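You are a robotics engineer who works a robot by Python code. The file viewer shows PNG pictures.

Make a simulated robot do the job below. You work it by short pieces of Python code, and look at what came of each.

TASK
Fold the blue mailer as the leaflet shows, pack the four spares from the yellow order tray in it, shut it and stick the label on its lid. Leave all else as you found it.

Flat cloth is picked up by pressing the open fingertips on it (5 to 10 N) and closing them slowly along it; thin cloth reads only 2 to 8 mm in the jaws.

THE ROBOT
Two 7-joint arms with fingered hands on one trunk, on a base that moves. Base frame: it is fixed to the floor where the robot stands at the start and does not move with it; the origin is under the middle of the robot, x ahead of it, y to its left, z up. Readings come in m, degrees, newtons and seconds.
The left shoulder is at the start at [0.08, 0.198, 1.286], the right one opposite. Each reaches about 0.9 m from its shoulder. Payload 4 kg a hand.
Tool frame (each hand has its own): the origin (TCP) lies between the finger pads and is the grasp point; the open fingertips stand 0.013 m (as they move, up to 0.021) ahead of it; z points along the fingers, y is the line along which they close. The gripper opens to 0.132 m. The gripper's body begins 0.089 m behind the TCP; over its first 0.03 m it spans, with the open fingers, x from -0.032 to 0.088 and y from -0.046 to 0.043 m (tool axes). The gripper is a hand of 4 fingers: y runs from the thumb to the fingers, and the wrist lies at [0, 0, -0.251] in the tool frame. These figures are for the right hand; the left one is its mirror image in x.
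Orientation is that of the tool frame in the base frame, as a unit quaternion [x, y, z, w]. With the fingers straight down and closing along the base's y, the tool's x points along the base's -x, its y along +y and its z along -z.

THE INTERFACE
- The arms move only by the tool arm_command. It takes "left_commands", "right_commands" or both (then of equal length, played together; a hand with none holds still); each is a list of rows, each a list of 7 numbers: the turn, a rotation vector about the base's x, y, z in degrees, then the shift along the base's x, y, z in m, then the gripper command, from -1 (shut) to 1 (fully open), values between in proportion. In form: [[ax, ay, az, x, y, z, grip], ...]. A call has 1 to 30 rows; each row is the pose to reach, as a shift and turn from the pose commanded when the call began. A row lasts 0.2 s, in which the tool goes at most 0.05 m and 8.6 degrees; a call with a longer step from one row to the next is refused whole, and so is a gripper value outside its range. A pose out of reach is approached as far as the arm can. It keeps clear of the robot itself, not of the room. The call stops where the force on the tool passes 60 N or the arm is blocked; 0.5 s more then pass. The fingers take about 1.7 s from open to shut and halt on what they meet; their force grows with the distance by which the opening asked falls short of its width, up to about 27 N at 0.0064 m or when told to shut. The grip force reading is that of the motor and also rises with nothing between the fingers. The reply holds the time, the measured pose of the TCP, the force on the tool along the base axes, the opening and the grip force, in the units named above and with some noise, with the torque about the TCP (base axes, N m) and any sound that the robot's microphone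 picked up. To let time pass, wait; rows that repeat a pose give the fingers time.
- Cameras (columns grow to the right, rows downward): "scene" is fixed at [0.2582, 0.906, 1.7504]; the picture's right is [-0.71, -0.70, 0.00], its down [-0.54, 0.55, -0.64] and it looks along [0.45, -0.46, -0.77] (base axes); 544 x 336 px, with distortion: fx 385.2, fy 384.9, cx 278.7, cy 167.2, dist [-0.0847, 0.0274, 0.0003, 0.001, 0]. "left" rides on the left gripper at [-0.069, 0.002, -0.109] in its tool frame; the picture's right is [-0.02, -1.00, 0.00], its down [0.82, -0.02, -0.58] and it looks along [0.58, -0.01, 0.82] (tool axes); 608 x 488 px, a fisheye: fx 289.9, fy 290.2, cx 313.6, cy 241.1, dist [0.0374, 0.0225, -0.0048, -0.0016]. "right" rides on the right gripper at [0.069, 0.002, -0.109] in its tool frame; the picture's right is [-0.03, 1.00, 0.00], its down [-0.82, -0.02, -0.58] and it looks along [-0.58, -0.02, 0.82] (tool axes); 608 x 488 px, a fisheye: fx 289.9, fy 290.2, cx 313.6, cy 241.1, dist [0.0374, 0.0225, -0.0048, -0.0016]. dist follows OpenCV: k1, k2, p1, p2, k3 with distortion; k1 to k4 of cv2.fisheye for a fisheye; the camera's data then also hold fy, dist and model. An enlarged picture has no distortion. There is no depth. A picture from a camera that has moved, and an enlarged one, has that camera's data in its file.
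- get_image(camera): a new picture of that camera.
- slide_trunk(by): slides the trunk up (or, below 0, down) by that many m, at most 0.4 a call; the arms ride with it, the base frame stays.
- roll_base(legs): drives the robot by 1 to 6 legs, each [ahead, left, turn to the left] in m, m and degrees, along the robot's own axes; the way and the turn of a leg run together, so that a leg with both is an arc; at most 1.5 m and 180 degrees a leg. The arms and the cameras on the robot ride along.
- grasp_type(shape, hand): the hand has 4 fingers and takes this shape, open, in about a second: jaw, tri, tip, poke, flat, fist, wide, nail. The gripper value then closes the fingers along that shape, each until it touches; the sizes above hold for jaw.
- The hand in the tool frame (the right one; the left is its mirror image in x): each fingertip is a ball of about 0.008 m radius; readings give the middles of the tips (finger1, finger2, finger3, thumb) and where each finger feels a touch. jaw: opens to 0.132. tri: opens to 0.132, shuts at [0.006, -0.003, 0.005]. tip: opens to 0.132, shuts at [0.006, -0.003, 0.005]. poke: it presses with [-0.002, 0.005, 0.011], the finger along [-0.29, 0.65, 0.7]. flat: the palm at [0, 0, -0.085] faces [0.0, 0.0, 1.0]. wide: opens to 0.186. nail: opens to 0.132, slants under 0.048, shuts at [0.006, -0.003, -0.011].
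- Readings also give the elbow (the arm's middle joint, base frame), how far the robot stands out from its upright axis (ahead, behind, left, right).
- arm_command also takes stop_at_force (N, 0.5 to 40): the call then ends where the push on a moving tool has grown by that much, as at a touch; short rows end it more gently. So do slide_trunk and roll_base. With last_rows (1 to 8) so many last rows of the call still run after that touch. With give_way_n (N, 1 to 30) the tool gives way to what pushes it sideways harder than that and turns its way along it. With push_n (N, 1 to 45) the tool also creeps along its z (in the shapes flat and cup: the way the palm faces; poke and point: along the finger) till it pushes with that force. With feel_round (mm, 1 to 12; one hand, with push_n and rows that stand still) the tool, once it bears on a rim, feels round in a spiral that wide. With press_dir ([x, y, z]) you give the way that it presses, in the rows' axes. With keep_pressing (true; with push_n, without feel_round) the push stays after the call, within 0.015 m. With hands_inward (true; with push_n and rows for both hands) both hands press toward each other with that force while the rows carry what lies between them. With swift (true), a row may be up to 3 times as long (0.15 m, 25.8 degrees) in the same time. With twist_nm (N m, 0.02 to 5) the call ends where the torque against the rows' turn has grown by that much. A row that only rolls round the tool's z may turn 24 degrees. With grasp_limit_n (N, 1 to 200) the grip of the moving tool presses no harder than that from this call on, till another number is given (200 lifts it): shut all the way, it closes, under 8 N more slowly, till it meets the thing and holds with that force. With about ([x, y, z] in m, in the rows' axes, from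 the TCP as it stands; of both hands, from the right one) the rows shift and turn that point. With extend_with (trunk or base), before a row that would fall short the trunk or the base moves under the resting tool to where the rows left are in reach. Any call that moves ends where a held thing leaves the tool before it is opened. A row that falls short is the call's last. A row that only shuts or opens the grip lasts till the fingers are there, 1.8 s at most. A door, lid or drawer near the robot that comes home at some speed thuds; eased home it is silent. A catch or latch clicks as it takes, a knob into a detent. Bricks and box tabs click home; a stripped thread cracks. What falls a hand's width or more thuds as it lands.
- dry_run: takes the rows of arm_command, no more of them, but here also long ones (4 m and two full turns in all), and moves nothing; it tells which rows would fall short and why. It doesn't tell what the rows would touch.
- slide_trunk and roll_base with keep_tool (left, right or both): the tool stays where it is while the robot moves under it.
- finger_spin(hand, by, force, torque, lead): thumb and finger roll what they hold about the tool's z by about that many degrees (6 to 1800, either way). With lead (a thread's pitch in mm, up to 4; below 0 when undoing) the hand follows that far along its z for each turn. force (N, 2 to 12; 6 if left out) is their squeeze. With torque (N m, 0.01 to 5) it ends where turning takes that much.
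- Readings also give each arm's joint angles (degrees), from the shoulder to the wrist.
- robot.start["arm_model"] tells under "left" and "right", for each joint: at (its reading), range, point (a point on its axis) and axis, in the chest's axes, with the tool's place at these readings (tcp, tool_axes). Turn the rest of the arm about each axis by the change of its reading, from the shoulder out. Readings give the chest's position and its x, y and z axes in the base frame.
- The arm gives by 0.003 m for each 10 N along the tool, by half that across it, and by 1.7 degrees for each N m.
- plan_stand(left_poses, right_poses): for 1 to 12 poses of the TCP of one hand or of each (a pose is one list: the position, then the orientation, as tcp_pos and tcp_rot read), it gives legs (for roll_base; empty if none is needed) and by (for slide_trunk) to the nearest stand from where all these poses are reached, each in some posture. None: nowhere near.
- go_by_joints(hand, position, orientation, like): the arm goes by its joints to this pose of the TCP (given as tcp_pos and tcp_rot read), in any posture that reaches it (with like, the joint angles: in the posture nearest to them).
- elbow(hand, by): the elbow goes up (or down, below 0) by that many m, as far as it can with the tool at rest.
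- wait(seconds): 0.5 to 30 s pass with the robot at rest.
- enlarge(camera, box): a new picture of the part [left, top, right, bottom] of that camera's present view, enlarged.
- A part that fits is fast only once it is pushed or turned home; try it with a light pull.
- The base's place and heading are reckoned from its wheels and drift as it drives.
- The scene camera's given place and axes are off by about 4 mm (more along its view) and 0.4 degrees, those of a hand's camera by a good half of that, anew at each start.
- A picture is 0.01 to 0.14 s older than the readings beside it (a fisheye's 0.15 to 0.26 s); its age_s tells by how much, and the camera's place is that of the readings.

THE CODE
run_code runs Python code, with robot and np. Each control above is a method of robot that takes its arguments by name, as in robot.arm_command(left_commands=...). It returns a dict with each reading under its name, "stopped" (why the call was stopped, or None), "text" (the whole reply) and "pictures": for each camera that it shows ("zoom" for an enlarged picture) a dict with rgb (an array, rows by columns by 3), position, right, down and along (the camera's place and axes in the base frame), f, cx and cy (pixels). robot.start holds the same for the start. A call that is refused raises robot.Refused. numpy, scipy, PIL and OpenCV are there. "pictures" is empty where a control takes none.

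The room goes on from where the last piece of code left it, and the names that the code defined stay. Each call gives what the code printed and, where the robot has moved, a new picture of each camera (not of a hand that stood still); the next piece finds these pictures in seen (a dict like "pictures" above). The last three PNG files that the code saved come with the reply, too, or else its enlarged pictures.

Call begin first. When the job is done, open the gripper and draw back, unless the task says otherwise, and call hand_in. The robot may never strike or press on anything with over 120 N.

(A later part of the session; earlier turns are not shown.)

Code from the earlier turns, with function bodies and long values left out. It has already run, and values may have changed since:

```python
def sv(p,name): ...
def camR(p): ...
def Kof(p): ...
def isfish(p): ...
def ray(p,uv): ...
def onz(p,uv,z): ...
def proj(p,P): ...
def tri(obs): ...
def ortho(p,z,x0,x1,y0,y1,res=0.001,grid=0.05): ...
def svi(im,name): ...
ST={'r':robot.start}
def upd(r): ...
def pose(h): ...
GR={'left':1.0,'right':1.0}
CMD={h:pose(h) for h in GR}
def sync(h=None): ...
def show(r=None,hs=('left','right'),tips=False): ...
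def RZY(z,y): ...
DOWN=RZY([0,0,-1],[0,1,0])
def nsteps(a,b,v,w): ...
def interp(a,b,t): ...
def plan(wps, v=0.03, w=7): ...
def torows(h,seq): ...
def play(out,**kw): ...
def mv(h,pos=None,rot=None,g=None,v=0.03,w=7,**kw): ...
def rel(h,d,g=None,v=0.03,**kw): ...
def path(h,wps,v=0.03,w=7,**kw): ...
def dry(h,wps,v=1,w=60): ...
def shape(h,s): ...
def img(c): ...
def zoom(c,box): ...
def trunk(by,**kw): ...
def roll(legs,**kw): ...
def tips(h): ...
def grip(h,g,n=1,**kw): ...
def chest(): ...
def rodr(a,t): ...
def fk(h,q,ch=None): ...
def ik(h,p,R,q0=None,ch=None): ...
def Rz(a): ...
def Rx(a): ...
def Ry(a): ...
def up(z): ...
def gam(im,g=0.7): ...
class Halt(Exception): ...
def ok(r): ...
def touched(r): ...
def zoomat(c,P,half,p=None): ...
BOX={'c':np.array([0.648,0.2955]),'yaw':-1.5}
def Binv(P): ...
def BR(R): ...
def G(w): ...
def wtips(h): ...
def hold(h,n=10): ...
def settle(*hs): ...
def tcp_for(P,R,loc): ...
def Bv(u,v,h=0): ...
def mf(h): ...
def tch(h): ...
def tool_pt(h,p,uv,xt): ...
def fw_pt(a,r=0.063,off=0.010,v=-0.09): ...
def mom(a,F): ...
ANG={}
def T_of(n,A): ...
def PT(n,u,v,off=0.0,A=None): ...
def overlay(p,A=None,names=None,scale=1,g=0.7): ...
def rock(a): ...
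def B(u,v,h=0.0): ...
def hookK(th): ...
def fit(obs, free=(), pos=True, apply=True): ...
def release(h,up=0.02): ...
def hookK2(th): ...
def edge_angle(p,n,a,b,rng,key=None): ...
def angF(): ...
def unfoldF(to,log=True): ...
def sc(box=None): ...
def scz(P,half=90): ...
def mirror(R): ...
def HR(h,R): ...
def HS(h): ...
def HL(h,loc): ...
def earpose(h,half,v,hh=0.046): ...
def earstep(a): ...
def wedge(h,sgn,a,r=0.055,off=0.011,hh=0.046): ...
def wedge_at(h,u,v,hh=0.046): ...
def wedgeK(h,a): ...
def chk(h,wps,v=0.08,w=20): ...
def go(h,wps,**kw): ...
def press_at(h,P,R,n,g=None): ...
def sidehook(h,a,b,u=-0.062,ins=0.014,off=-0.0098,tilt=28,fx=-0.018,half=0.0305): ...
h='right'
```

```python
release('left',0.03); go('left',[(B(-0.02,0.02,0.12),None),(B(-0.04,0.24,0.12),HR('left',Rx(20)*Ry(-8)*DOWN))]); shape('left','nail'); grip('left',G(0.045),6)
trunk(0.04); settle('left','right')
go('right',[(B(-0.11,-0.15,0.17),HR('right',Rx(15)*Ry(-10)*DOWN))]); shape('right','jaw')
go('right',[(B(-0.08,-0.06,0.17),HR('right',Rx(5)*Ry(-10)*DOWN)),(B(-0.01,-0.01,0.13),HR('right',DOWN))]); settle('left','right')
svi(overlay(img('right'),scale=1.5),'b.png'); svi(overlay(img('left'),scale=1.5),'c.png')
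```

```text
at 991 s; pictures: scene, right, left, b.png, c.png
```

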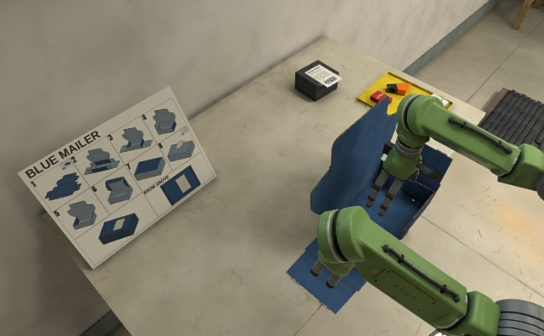

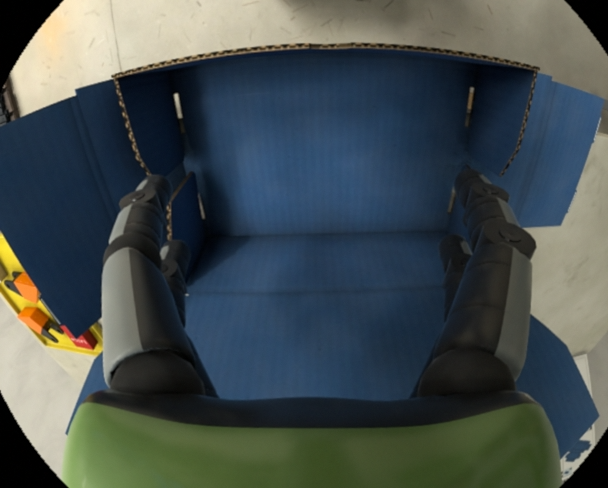

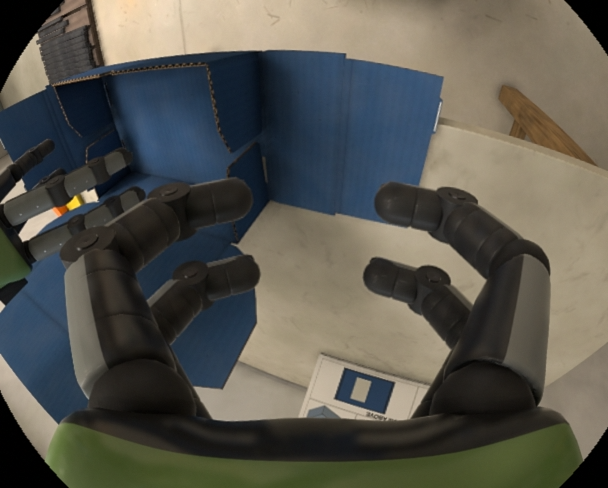

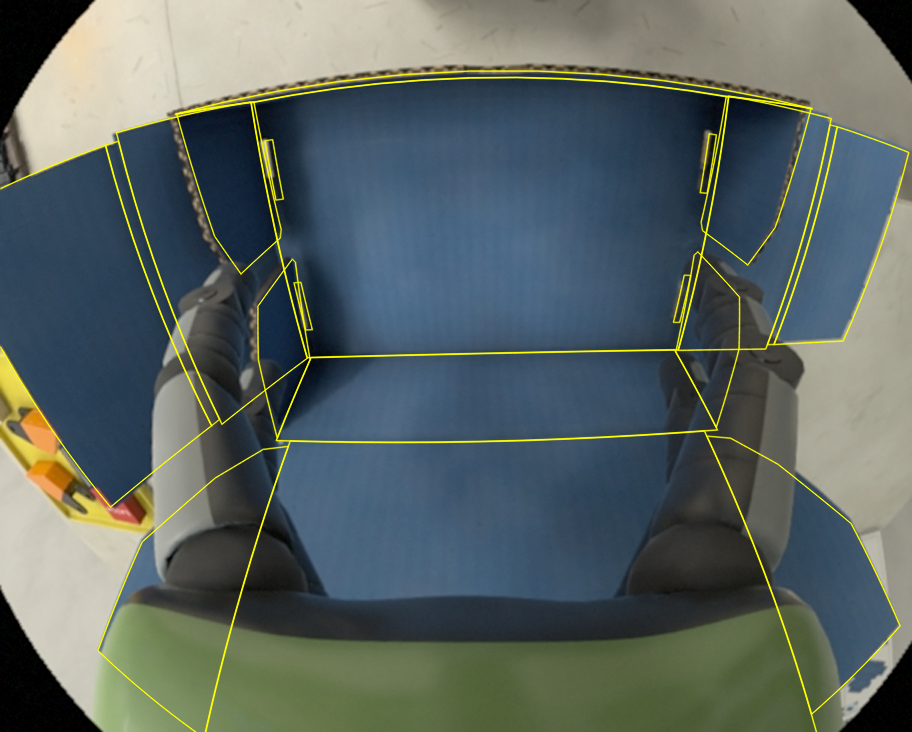

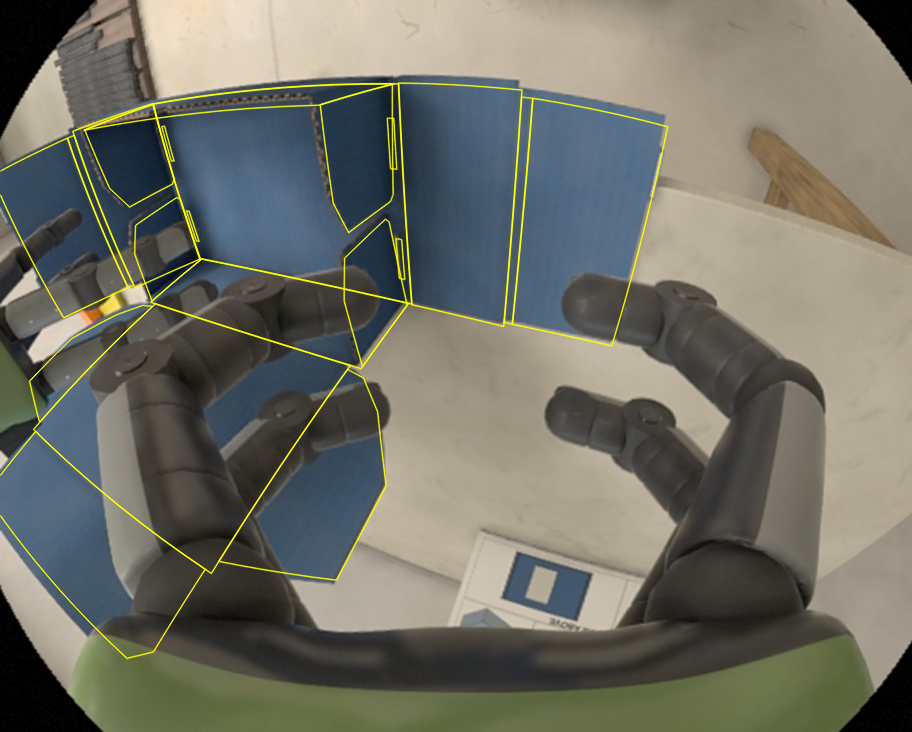

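```python
BOX['c']=BOX['c']+[-0.0015,-0.001]; BOX['yaw']=1.8
press_at('right',B(0.0,-0.015),HR('right',DOWN),14)
h='left'
w=[(B(-0.08,0.28,0.09),HR(h,Rx(28)*DOWN)),sidehook(h,0,0,ins=-0.02,off=0.02,u=-0.064)]
chk(h,w+[sidehook(h,0,0,ins=-0.018,off=-0.013,u=-0.064)]+[sidehook(h,a,8) for a in (20,45,70,90)])
ok(path(h,w,v=0.02)); settle(h)
ok(path(h,[sidehook(h,0,0,ins=-0.018,off=-0.013,u=-0.064)],v=0.006,stop_at_force=3))
ok(path(h,[sidehook(h,0,0,ins=0.014,off=-0.013,u=-0.064)],v=0.005,stop_at_force=3))
for a in (8,20,40,65):
    b=min(7,a*0.4)
    ok(path(h,[sidehook(h,a*k,b*k,u=-0.061) for k in (0.85,1)],v=0.008)); settle(); print(a,mf(h),tch(h))
ANG.update(oL=65,sL=7,iL=7); svi(overlay(img(h),scale=1.5),'a.png')
```

```text
8 [ 0.06 -0.17 -0.84] [None, None, [0.0177, -0.0256, -0.0161], None]
20 [ 0.18  0.48 -0.81] [None, None, [0.0183, -0.0237, -0.0144], None]
40 [-0.31  0.41 -0.79] [None, None, [0.0174, -0.0244, -0.012], None]
65 [ 0.35  0.71 -0.59] [None, None, [0.0185, -0.0242, -0.009], None]
at 1013 s; pictures: scene, right, left, a.png
```

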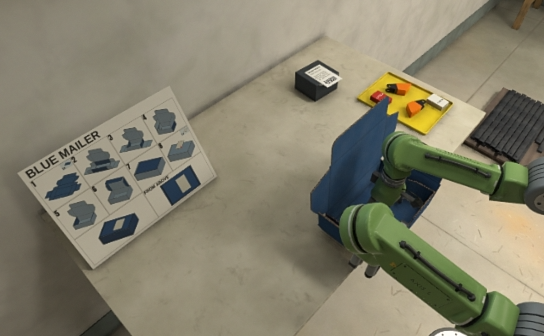

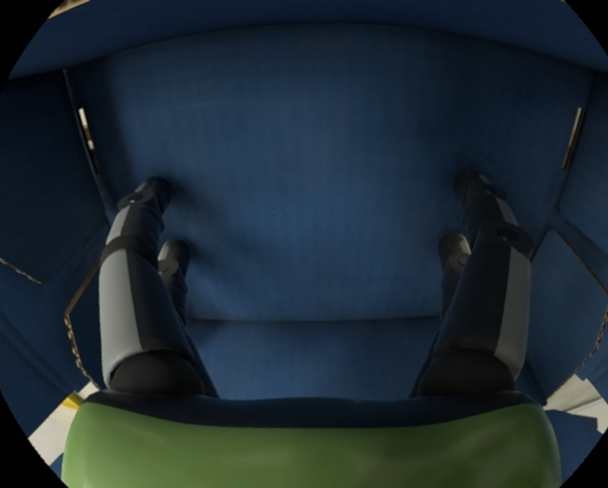

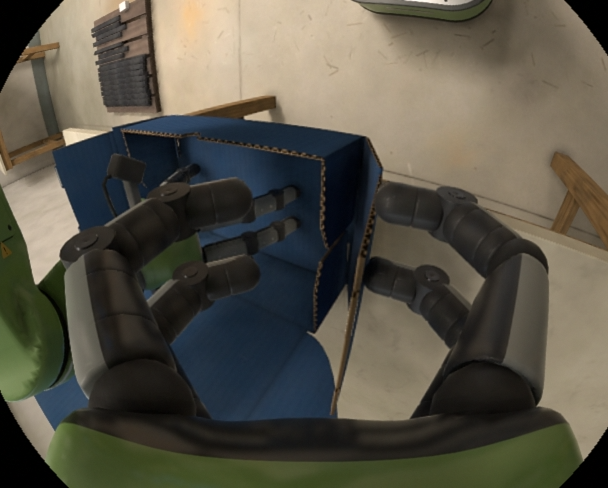

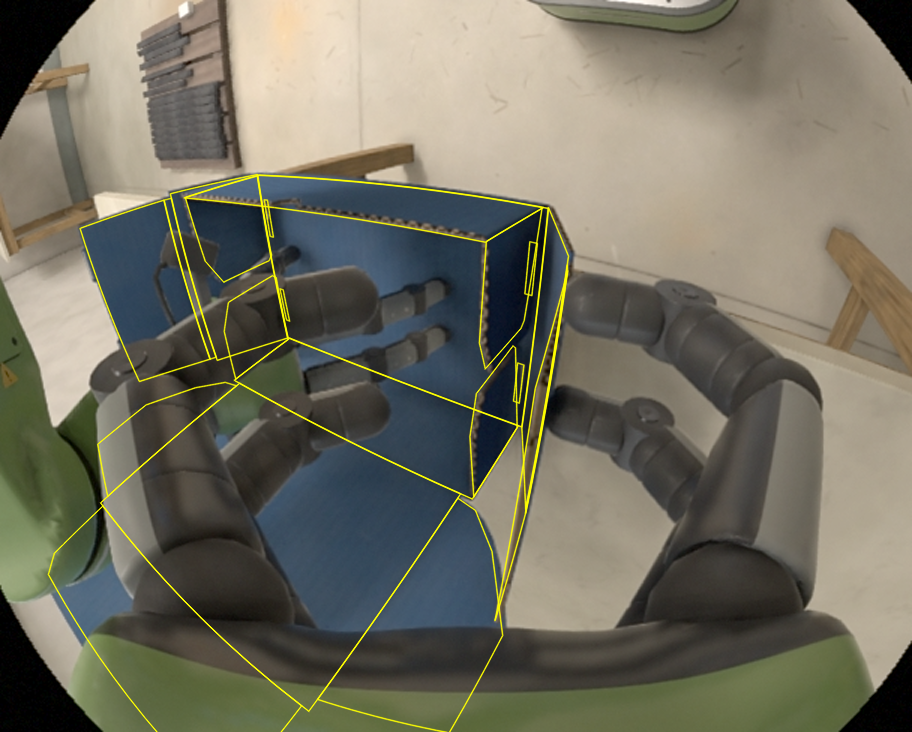

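```python
chk(h,[sidehook(h,a,b,u=-0.061) for a,b in ((75,7),(90,7),(90,10))])
for a,b in ((75,7),(83,7),(90,7),(90,10)):
    ok(path(h,[sidehook(h,a,b,u=-0.061)],v=0.006)); settle(); print(a,b,mf(h),tch(h))
ANG.update(oL=90,sL=10,iL=10); svi(overlay(img(h),scale=1.5),'a.png')
ok(path(h,[sidehook(h,a,b,u=-0.061) for a,b in ((85,6),(72,3),(60,0),(54,0))],v=0.008)); settle(); print(mf(h),tch(h))
ANG.update(oL=62,sL=1,iL=1)
go(h,[(CMD[h][0]+Bv(-0.02,0,0.045),HR(h,Rx(22)*Ry(-10)*DOWN))],v=0.01)
print(Binv(wtips(h)))
sync('right'); ok(rel('right',Bv(0.04,0),v=0.006,push_n=8,press_dir=[0,0,-1])); hold('right',10); BOX['c']=BOX['c']+Bv(0.037,0)[:2]
svi(overlay(img(h),scale=1.5),'b.png')
```

```text
75 7 [ 0.02  0.72 -0.48] [None, None, [0.0177, -0.0248, -0.0059], None]
83 7 [-0.12  0.81  0.18] [None, None, [0.017, -0.0257, -0.0036], None]
90 7 [-0.6   0.71 -0.1 ] [None, None, [0.0179, -0.0265, -0.0022], None]
90 10 [ 0.32  1.49 -0.33] [None, None, [0.0182, -0.0271, -0.0016], None]
[-0.19 -0.07 -0.12] None
[[-0.1187  0.168   0.181 ]
 [-0.0821  0.1691  0.1875]
 [-0.0838  0.2253  0.1647]
 [-0.1191  0.2235  0.1588]]
at 1029 s; pictures: scene, right, left, a.png, b.png
```

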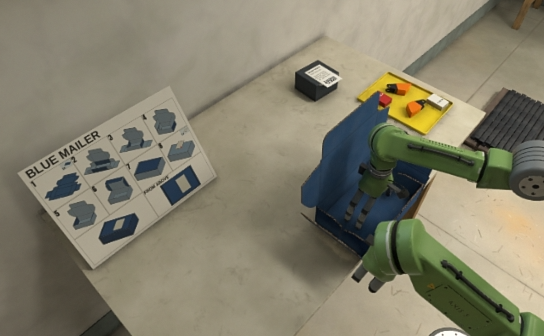

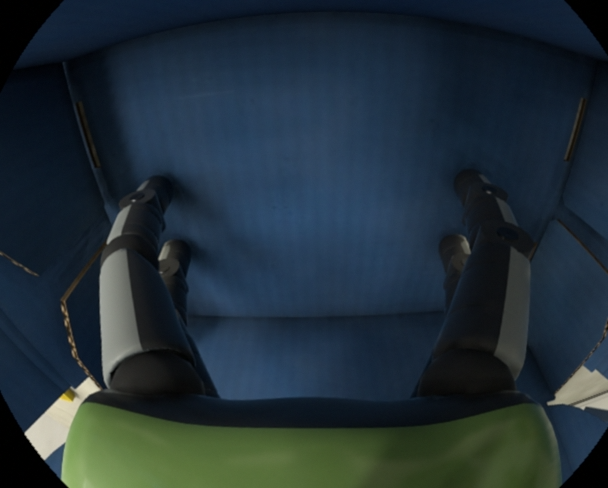

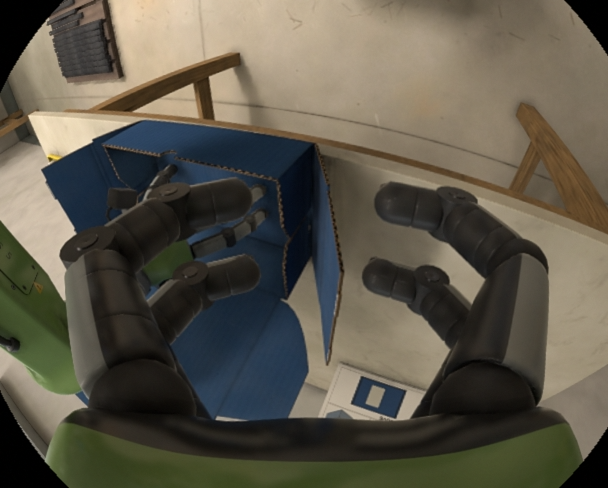

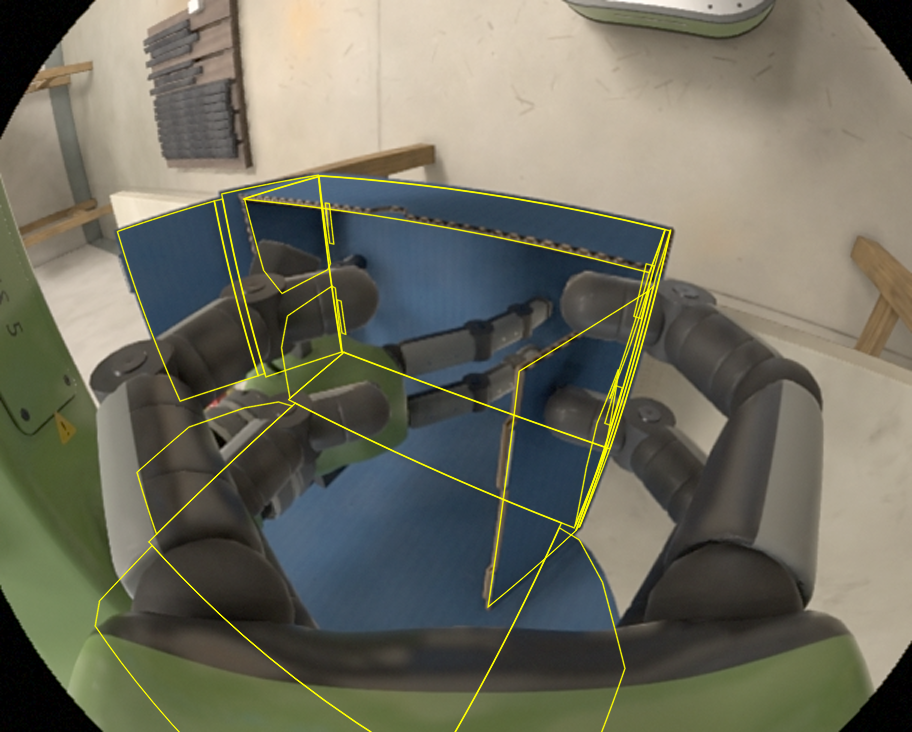

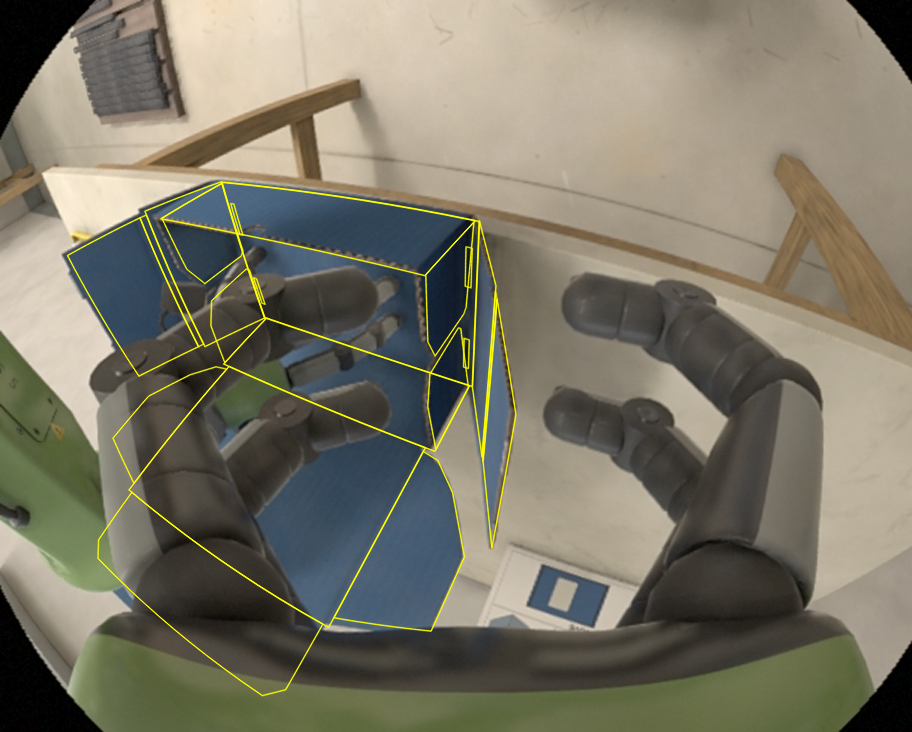

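```python
go('left',[(B(-0.04,0.30,0.15),HR('left',Rx(28)*Ry(-5)*DOWN))])
roll([[0.11,0,0]],keep_tool='both'); upd(robot.wait(seconds=1.5)); sync(); print(ST['r']['robot x, y, heading'],ST['r']['chest position'])
ok(rel('right',Bv(0.05,0),v=0.006,push_n=8,press_dir=[0,0,-1])); BOX['c']=BOX['c']+Bv(0.047,0)[:2]
release('right',0.025); grip('right',G(0.09),5)
press_at('right',B(-0.005,-0.045),HR('right',DOWN),20)
shape('left','jaw'); grip('left',G(0.056),7); settle('left')
go('left',[(B(0,0.30,0.14),HR('left',Rx(30)*DOWN))]); settle('left'); print(tips('left'))
pl=img('left'); svi(overlay(pl,scale=2),'a.png'); svi(overlay(img('right'),scale=1.5),'b.png')
```

```text
[0.0336, 0.2979, 0.1] [0.0392, 0.3017, 1.3807]
[[-0.0182  0.0356  0.0059]
 [ 0.0184  0.0364  0.0046]
 [ 0.0182 -0.0353  0.0048]
 [-0.0178 -0.0353  0.0048]]
at 1054 s; pictures: scene, right, left, a.png, b.png
```

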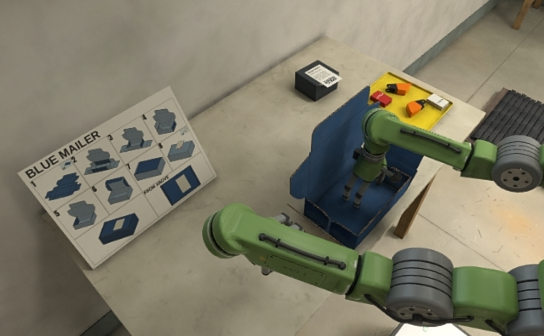

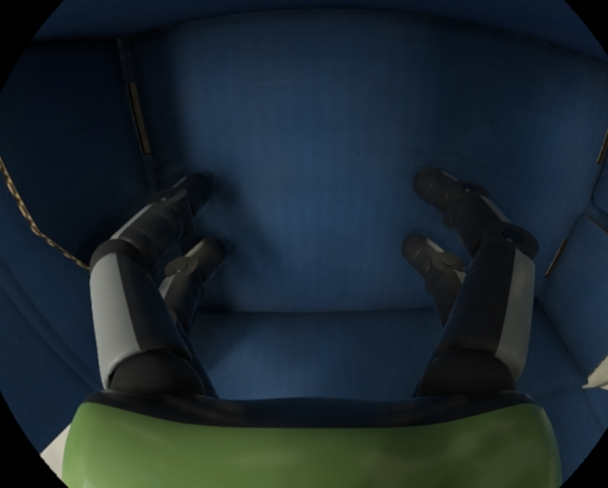

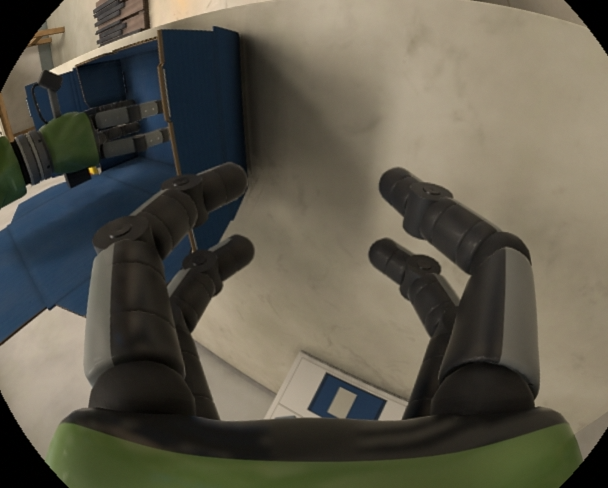

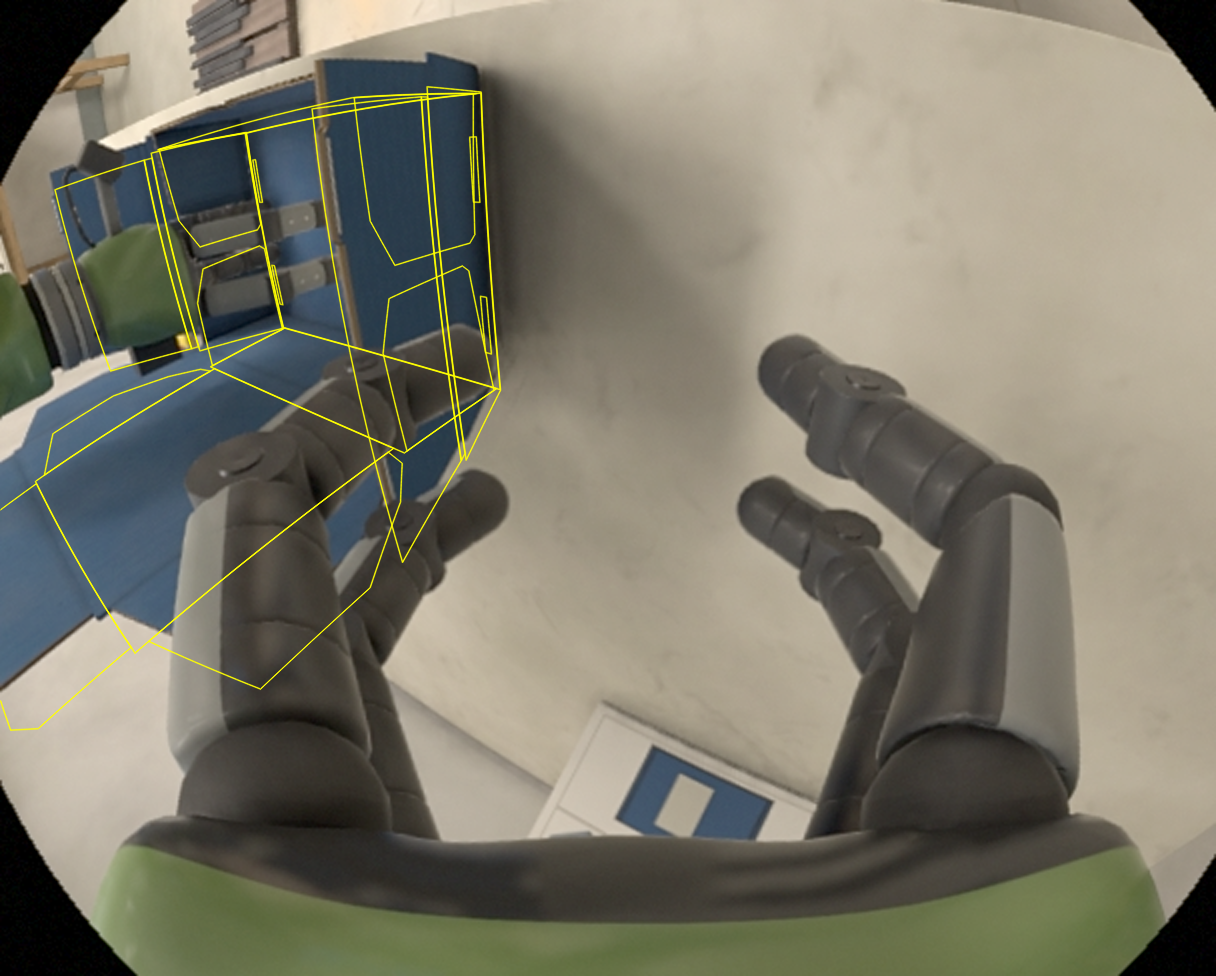

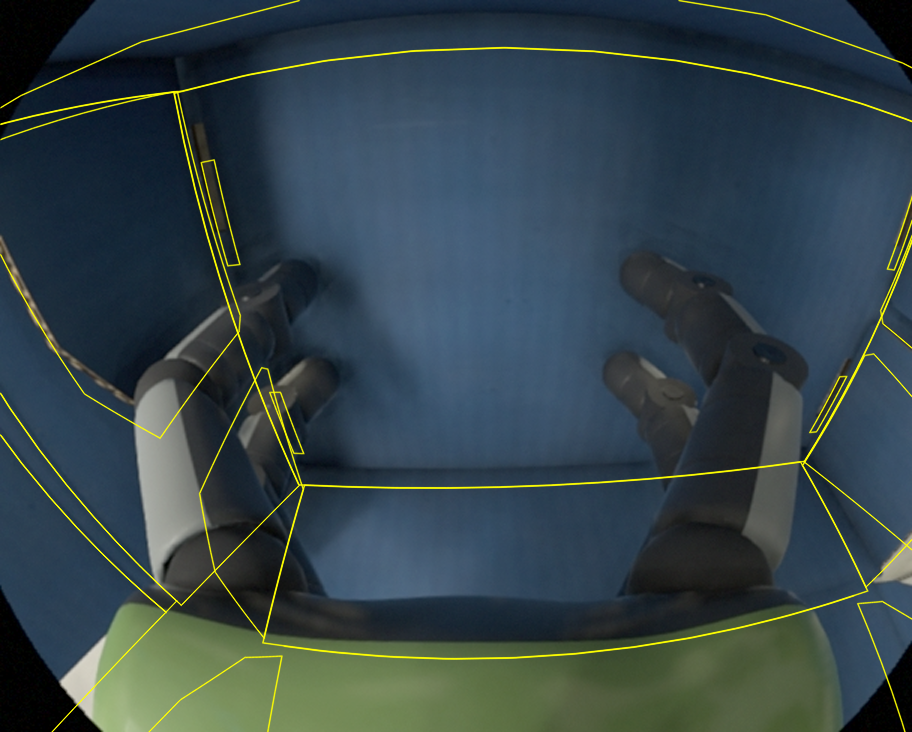

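```python
pr_=img('right')
fit([(pl,(321,60),2,'iL',-0.078,0.2905),(pl,(428,53),2,'oL',-0.085,0.2085),(pl,(478,65),2,'floor',-0.0845,0.131),(pl,(50,173),2,'iR',-0.078,-0.2905),(pl,(100,616),2,'lid',0.325,0.119),
     (pr_,(200,124),1.5,'floor',-0.062,-0.124),(pr_,(180,58),1.5,'floor',-0.0845,-0.130),(pr_,(298,468),1.5,'floor',0.0845,-0.130),(pr_,(848,360),1.5,'floor',0.027,0.124)],free=['oL','oR','K'])
svi(overlay(pl,scale=2),'a.png'); svi(overlay(scz(B(0,0,0.1),120),scale=2),'b.png')
```

```text
box [0.5455 0.298 ] 1.99 {'oL': 60.5, 'oR': 62.9, 'K': 89.4} res [0.3 1.3 2.4 1.5 2.5 1.2 6.1 2.5 6.4]
at 1054 s; pictures: a.png, b.png
```

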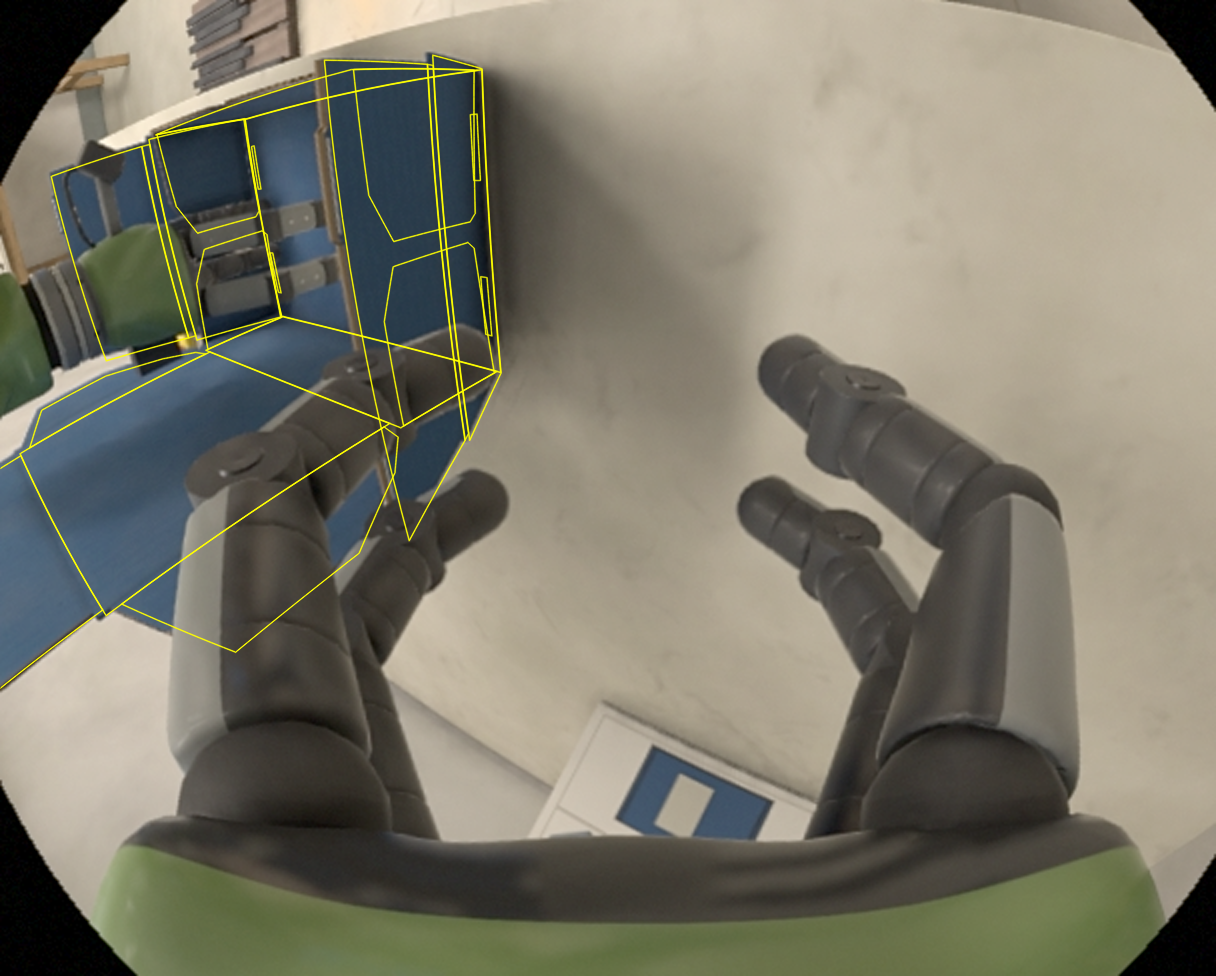

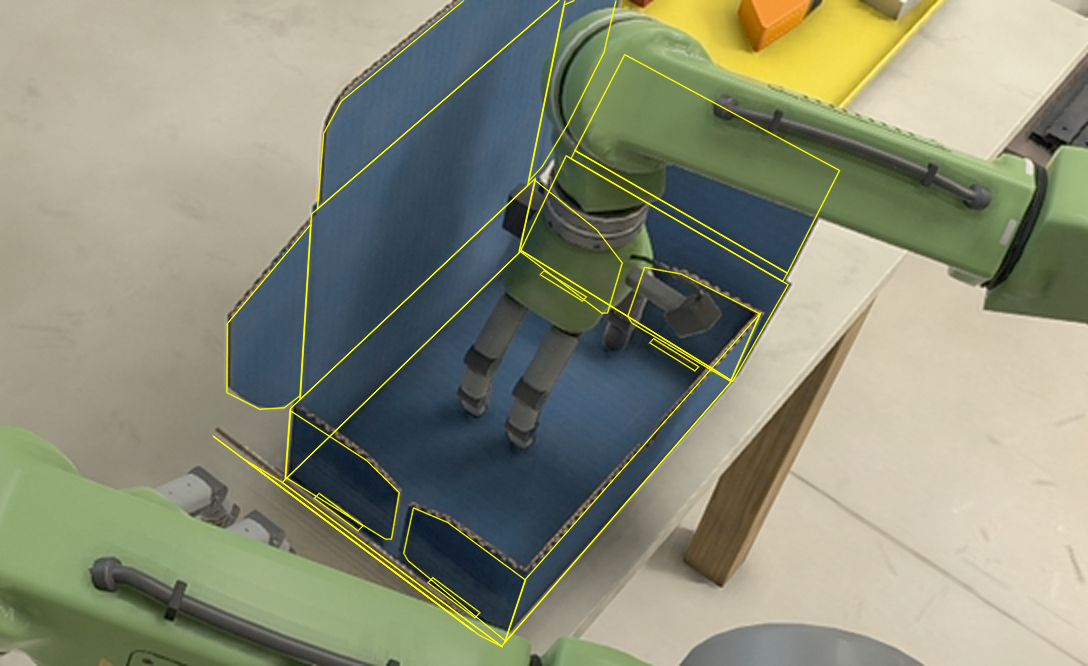

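```python
BOX['c']=np.array([0.5455,0.297]); ANG.update(K=88.5)
def rollpose(h,a,beta,tau,half=0.036,r=0.056,off=-0.0105):
    n='R' if h=='right' else 'L'
    P=PT('i'+n,0,HS(h)*(0.215+r),off,{'o'+n:a,'s'+n:beta/2,'i'+n:beta/2}); R=HR(h,Rx(tau)*DOWN)
    return tcp_for(P,R,[0,half,0.005]),R
h='left'
seq=[(60,0,32,-0.03),(66,8,32,-0.0105),(78,12,28,-0.0105),(90,16,25,-0.0105),(90,30,22,-0.0105),(90,45,20,-0.0105),(90,60,20,-0.0105),(90,75,20,-0.0105),(90,90,20,-0.0105),(90,120,0,-0.0105)]
W=[rollpose(h,a,b,t,off=o) for a,b,t,o in seq]
for (p,R),s in zip(W,seq): print(s,Binv(p+R.apply([0,0.036,0.005])),Binv(p+R.apply([0,-0.036,0.005])))
chk(h,W)
ok(path(h,W[:1],v=0.015))
for k in range(1,7):
    ok(path(h,W[k:k+1],v=0.006,w=2)); settle(); print(seq[k],mf(h),tch(h))
ANG.update(oL=90,sL=30,iL=30); svi(overlay(img(h),scale=2),'a.png')
```

```text
(60, 0, 32, -0.03) [-0.      0.227   0.1052] [-0.      0.288   0.0671]
(66, 8, 32, -0.0105) [0.     0.1903 0.1268] [-0.      0.2513  0.0887]
(78, 12, 28, -0.0105) [-0.      0.1583  0.1373] [-0.      0.2219  0.1035]
(90, 16, 25, -0.0105) [-0.      0.1248  0.1397] [-0.      0.19    0.1092]
(90, 30, 22, -0.0105) [0.     0.1104 0.1365] [-0.      0.1772  0.1096]
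(90, 45, 20, -0.0105) [-0.      0.0963  0.1295] [-0.      0.164   0.1049]
(90, 60, 20, -0.0105) [-0.      0.0845  0.1192] [-0.      0.1522  0.0946]
(90, 75, 20, -0.0105) [-0.      0.0757  0.1063] [-0.      0.1433  0.0817]
(90, 90, 20, -0.0105) [-0.      0.0704  0.0916] [-0.      0.1381  0.067 ]
(90, 120, 0, -0.0105) [0.     0.0716 0.0608] [0.     0.1436 0.0608]
(66, 8, 32, -0.0105) [-0.31  0.04  0.21] None
(78, 12, 28, -0.0105) [-0.16  0.5  -0.06] [[-0.0189, 0.0545, -0.0055], None, None, None]
(90, 16, 25, -0.0105) [-0.21  0.24  0.4 ] [[-0.0178, 0.0532, -0.0054], None, None, None]
(90, 30, 22, -0.0105) [-0.19  1.34  0.2 ] [[-0.0176, 0.0397, 0.0107], [0.0176, 0.041, 0.0113], None, None]
(90, 45, 20, -0.0105) [-0.12  2.35  1.33] [[-0.0193, 0.0357, 0.0146], None, None, None]
(90, 60, 20, -0.0105) [-0.39  1.92  1.56] [[-0.0197, 0.0373, 0.0153], None, None, None]
at 1067 s; pictures: scene, left, a.png
```

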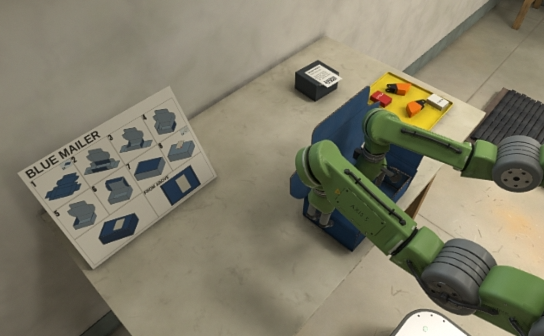

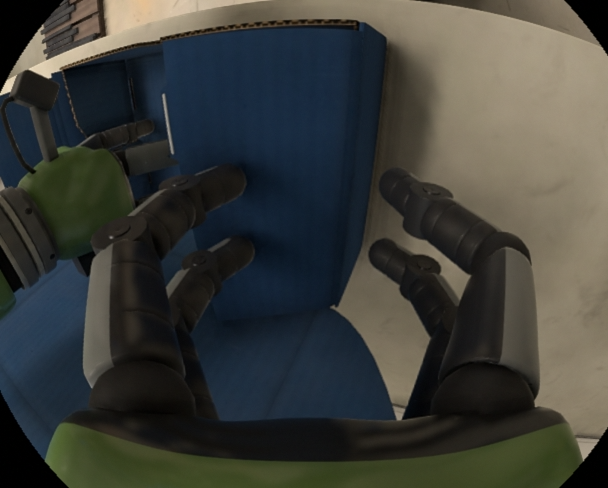

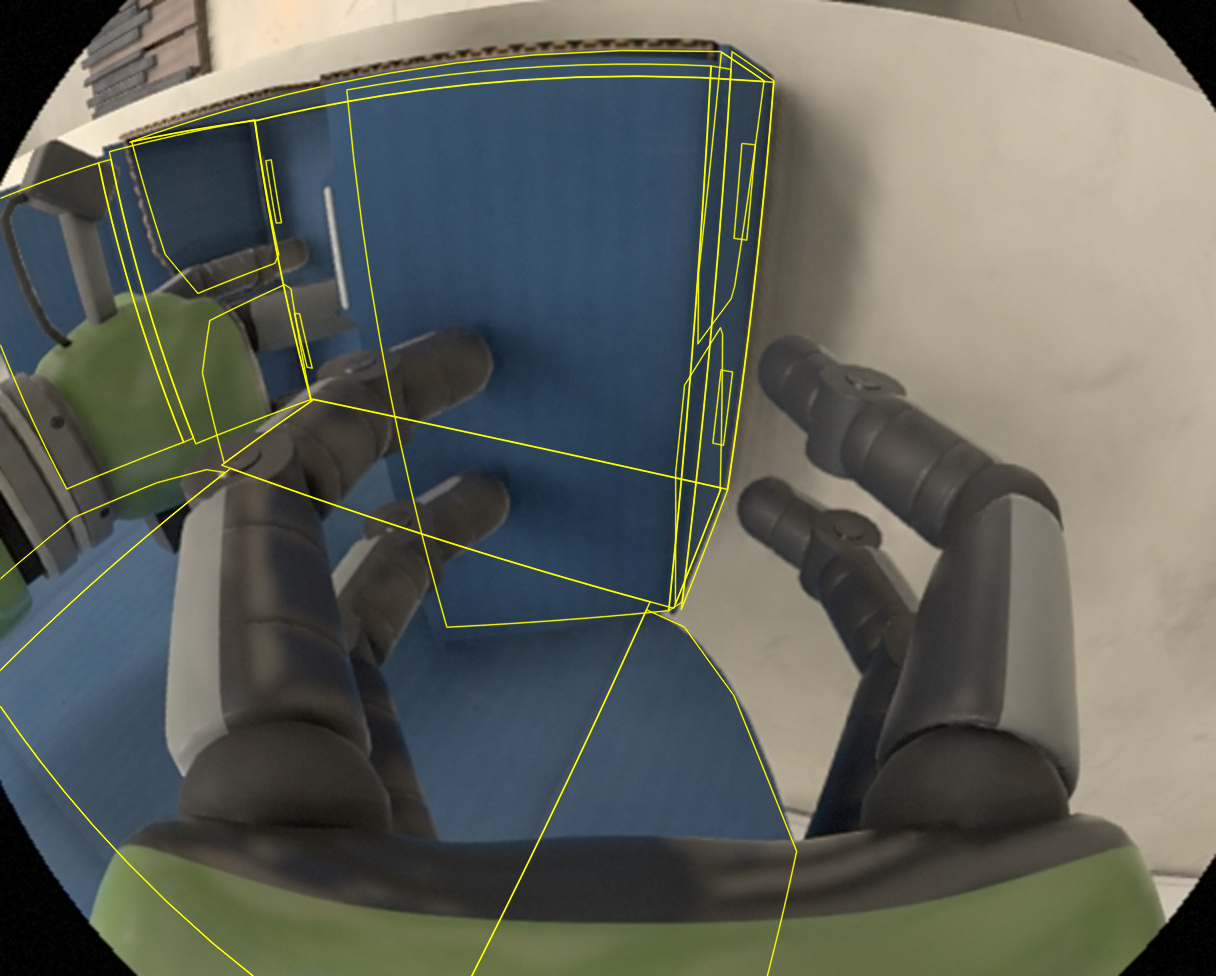

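```python
ok(path(h,[rollpose(h,90,72,20,r=0.054),rollpose(h,90,82,20,r=0.053)],v=0.005,w=2)); settle(); print(mf(h),tch(h))
ANG.update(sL=41,iL=41)
z=zoomat(h,B(-0.08,0.10,0.078),70); svi(gam(z['rgb']),'a.png')
z=zoomat(h,B(0.08,0.11,0.078),70); svi(gam(z['rgb']),'b.png')
```

```text
[-0.11  0.68  2.05] [None, [0.0171, 0.037, 0.0144], None, None]
at 1069 s; pictures: scene, left, a.png, b.png
```

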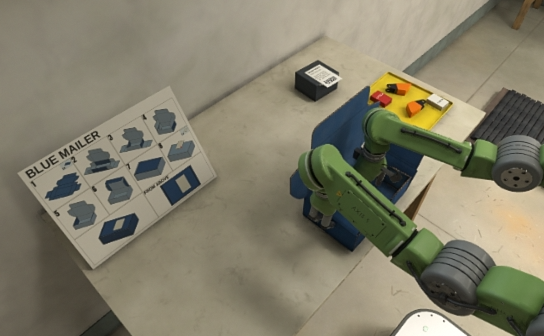

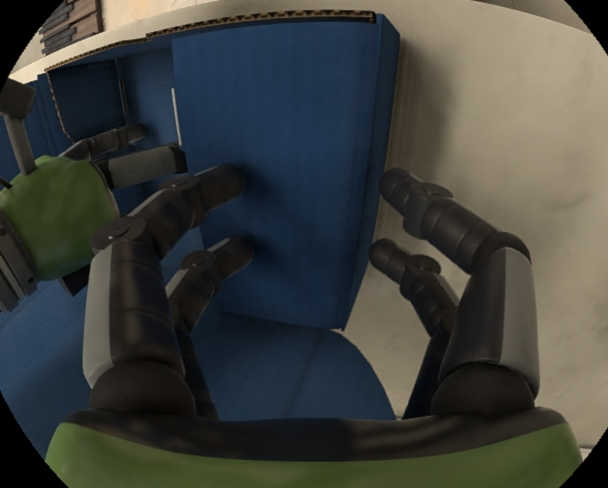

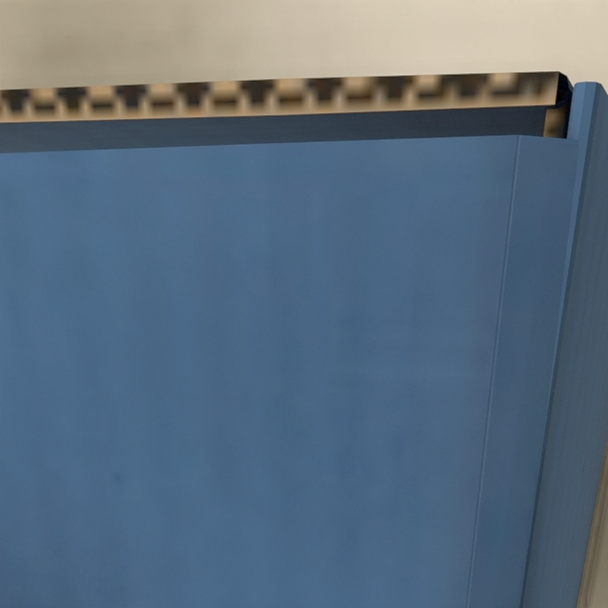

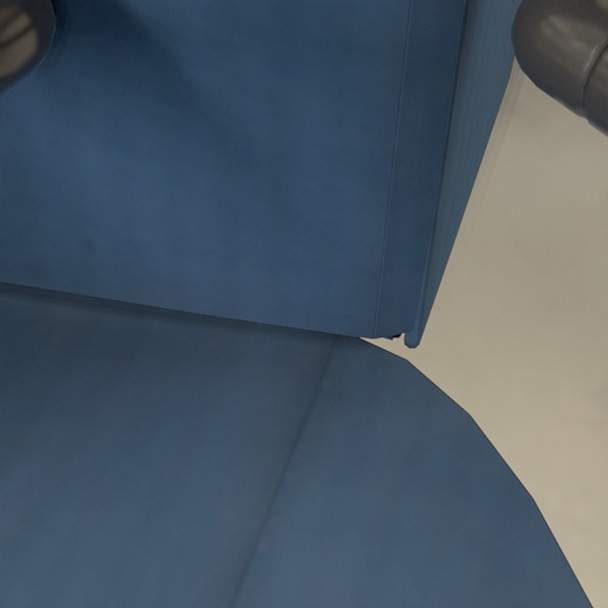

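```python
def downpose(h,ho,tau,half=0.036,vo=0.1415):
    R=HR(h,Rx(tau)*DOWN); return tcp_for(B(0,HS(h)*vo,ho),R,[0,-half,0.005]),R
D=[(0.067,20),(0.062,16),(0.058,12),(0.052,6),(0.044,2)]
chk(h,[downpose(h,*d) for d in D])
for d in D:
    ok(path(h,[downpose(h,*d)],v=0.004,w=2)); settle(); print(d,mf(h),mf('right'),tch(h))
    if np.linalg.norm(mf(h))>9: break
ANG.update(sL=90,iL=38); svi(overlay(img(h),scale=2),'a.png'); svi(overlay(img('right'),scale=1.5),'b.png')
```

```text
(0.067, 20) [ 0.4  -0.3   2.04] [-4.29 -0.95 20.49] [[-0.0188, 0.0374, 0.0153], None, None, None]
(0.062, 16) [-0.06  0.55  1.58] [-3.74 -2.06 20.67] [[-0.0188, 0.0362, 0.0135], [0.018, 0.0365, 0.0142], None, None]
(0.058, 12) [ 0.92 -0.08  1.5 ] [-4.24 -0.37 19.5 ] [[-0.0177, 0.0383, 0.0153], None, None, None]
(0.052, 6) [ 0.06 -0.07  1.67] [-3.91 -1.05 19.8 ] [[-0.018, 0.0355, 0.0141], None, None, None]
(0.044, 2) [ 0.28 -0.55  2.43] [-3.72 -0.67 19.07] [[-0.0179, 0.0321, 0.0112], [0.0194, 0.0326, 0.0115], None, None]
at 1076 s; pictures: scene, left, a.png, b.png
```

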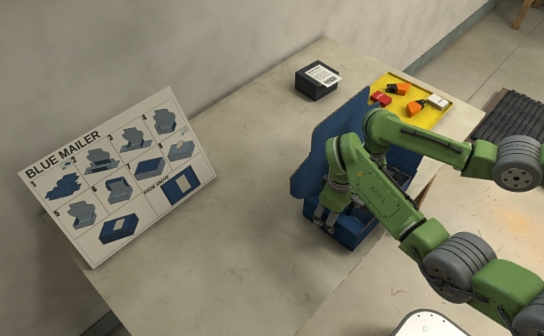

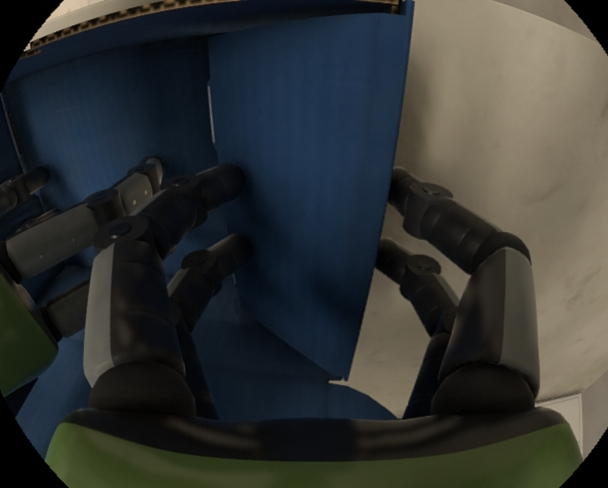

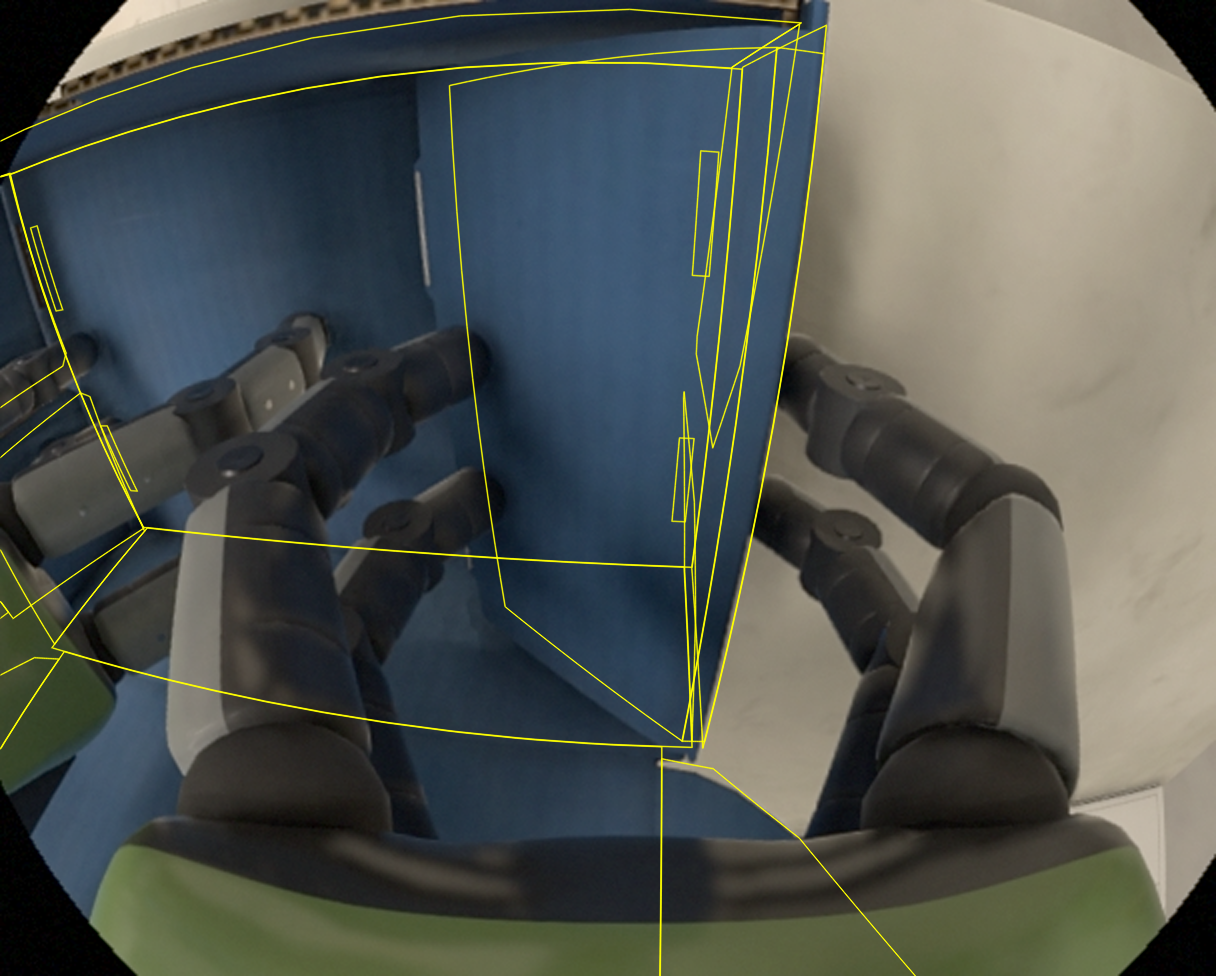

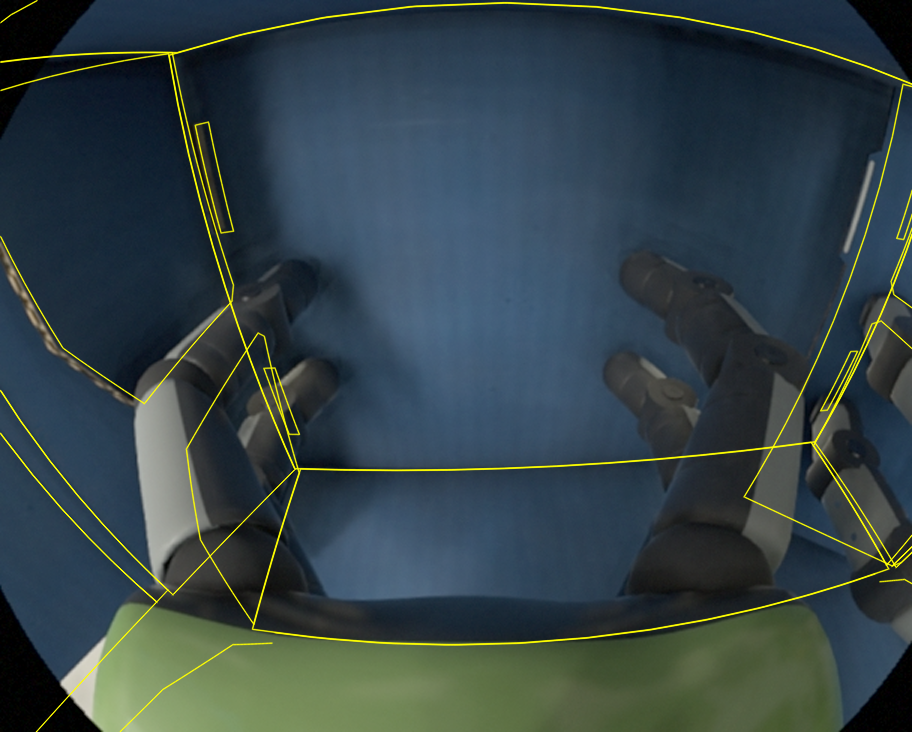

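```python
def closestep(h,half,ho,tau=0,n=3,**kw):
    p,R=downpose(h,ho,tau,half=half); g=G(max(0,2*half-0.016)); p0,R0=CMD[h]; g0=GR[h]
    r=play({h:[(*interp((p0,R0),(p,R),min(1,k/n)),g0+(g-g0)*min(1,k/n)) for k in range(1,n+4)]},**kw)
    print(half,ho,Binv(wtips(h))[:,1:].round(4).tolist(),mf(h),r[h+'_grip_width'],r[h+'_gripper_force'],[t is not None for t in (tch(h) or [])],r['stopped'],[l for l in r['text'].split('\n') if 'sound' in l or 'click' in l or 'heard' in l])
    return r
for half,ho in ((0.032,0.039),(0.028,0.035),(0.024,0.032)):
    ok(closestep(h,half,ho))
    if np.linalg.norm(mf(h))>9: break
ANG.update(sL=90,iL=65); svi(overlay(img(h),scale=1.5),'a.png'); svi(overlay(img('right'),scale=1.5),'b.png')
```

```text
0.032 0.039 [[0.0787, 0.0401], [0.0786, 0.04], [0.144, 0.0387], [0.1425, 0.0391]] [-0.54 -0.88  2.26] 0.0474 0.1 [True, True, False, False] None []
0.028 0.035 [[0.0899, 0.0359], [0.0901, 0.0365], [0.1393, 0.0365], [0.139, 0.0362]] [-0.73  1.19  1.92] 0.035 0.7 [True, True, True, True] None []
0.024 0.032 [[0.0929, 0.0331], [0.0927, 0.0327], [0.1424, 0.0342], [0.142, 0.0339]] [-0.39 -1.28  1.65] 0.0324 0.1 [True, True, False, False] None []
at 1081 s; pictures: scene, left, a.png, b.png
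```

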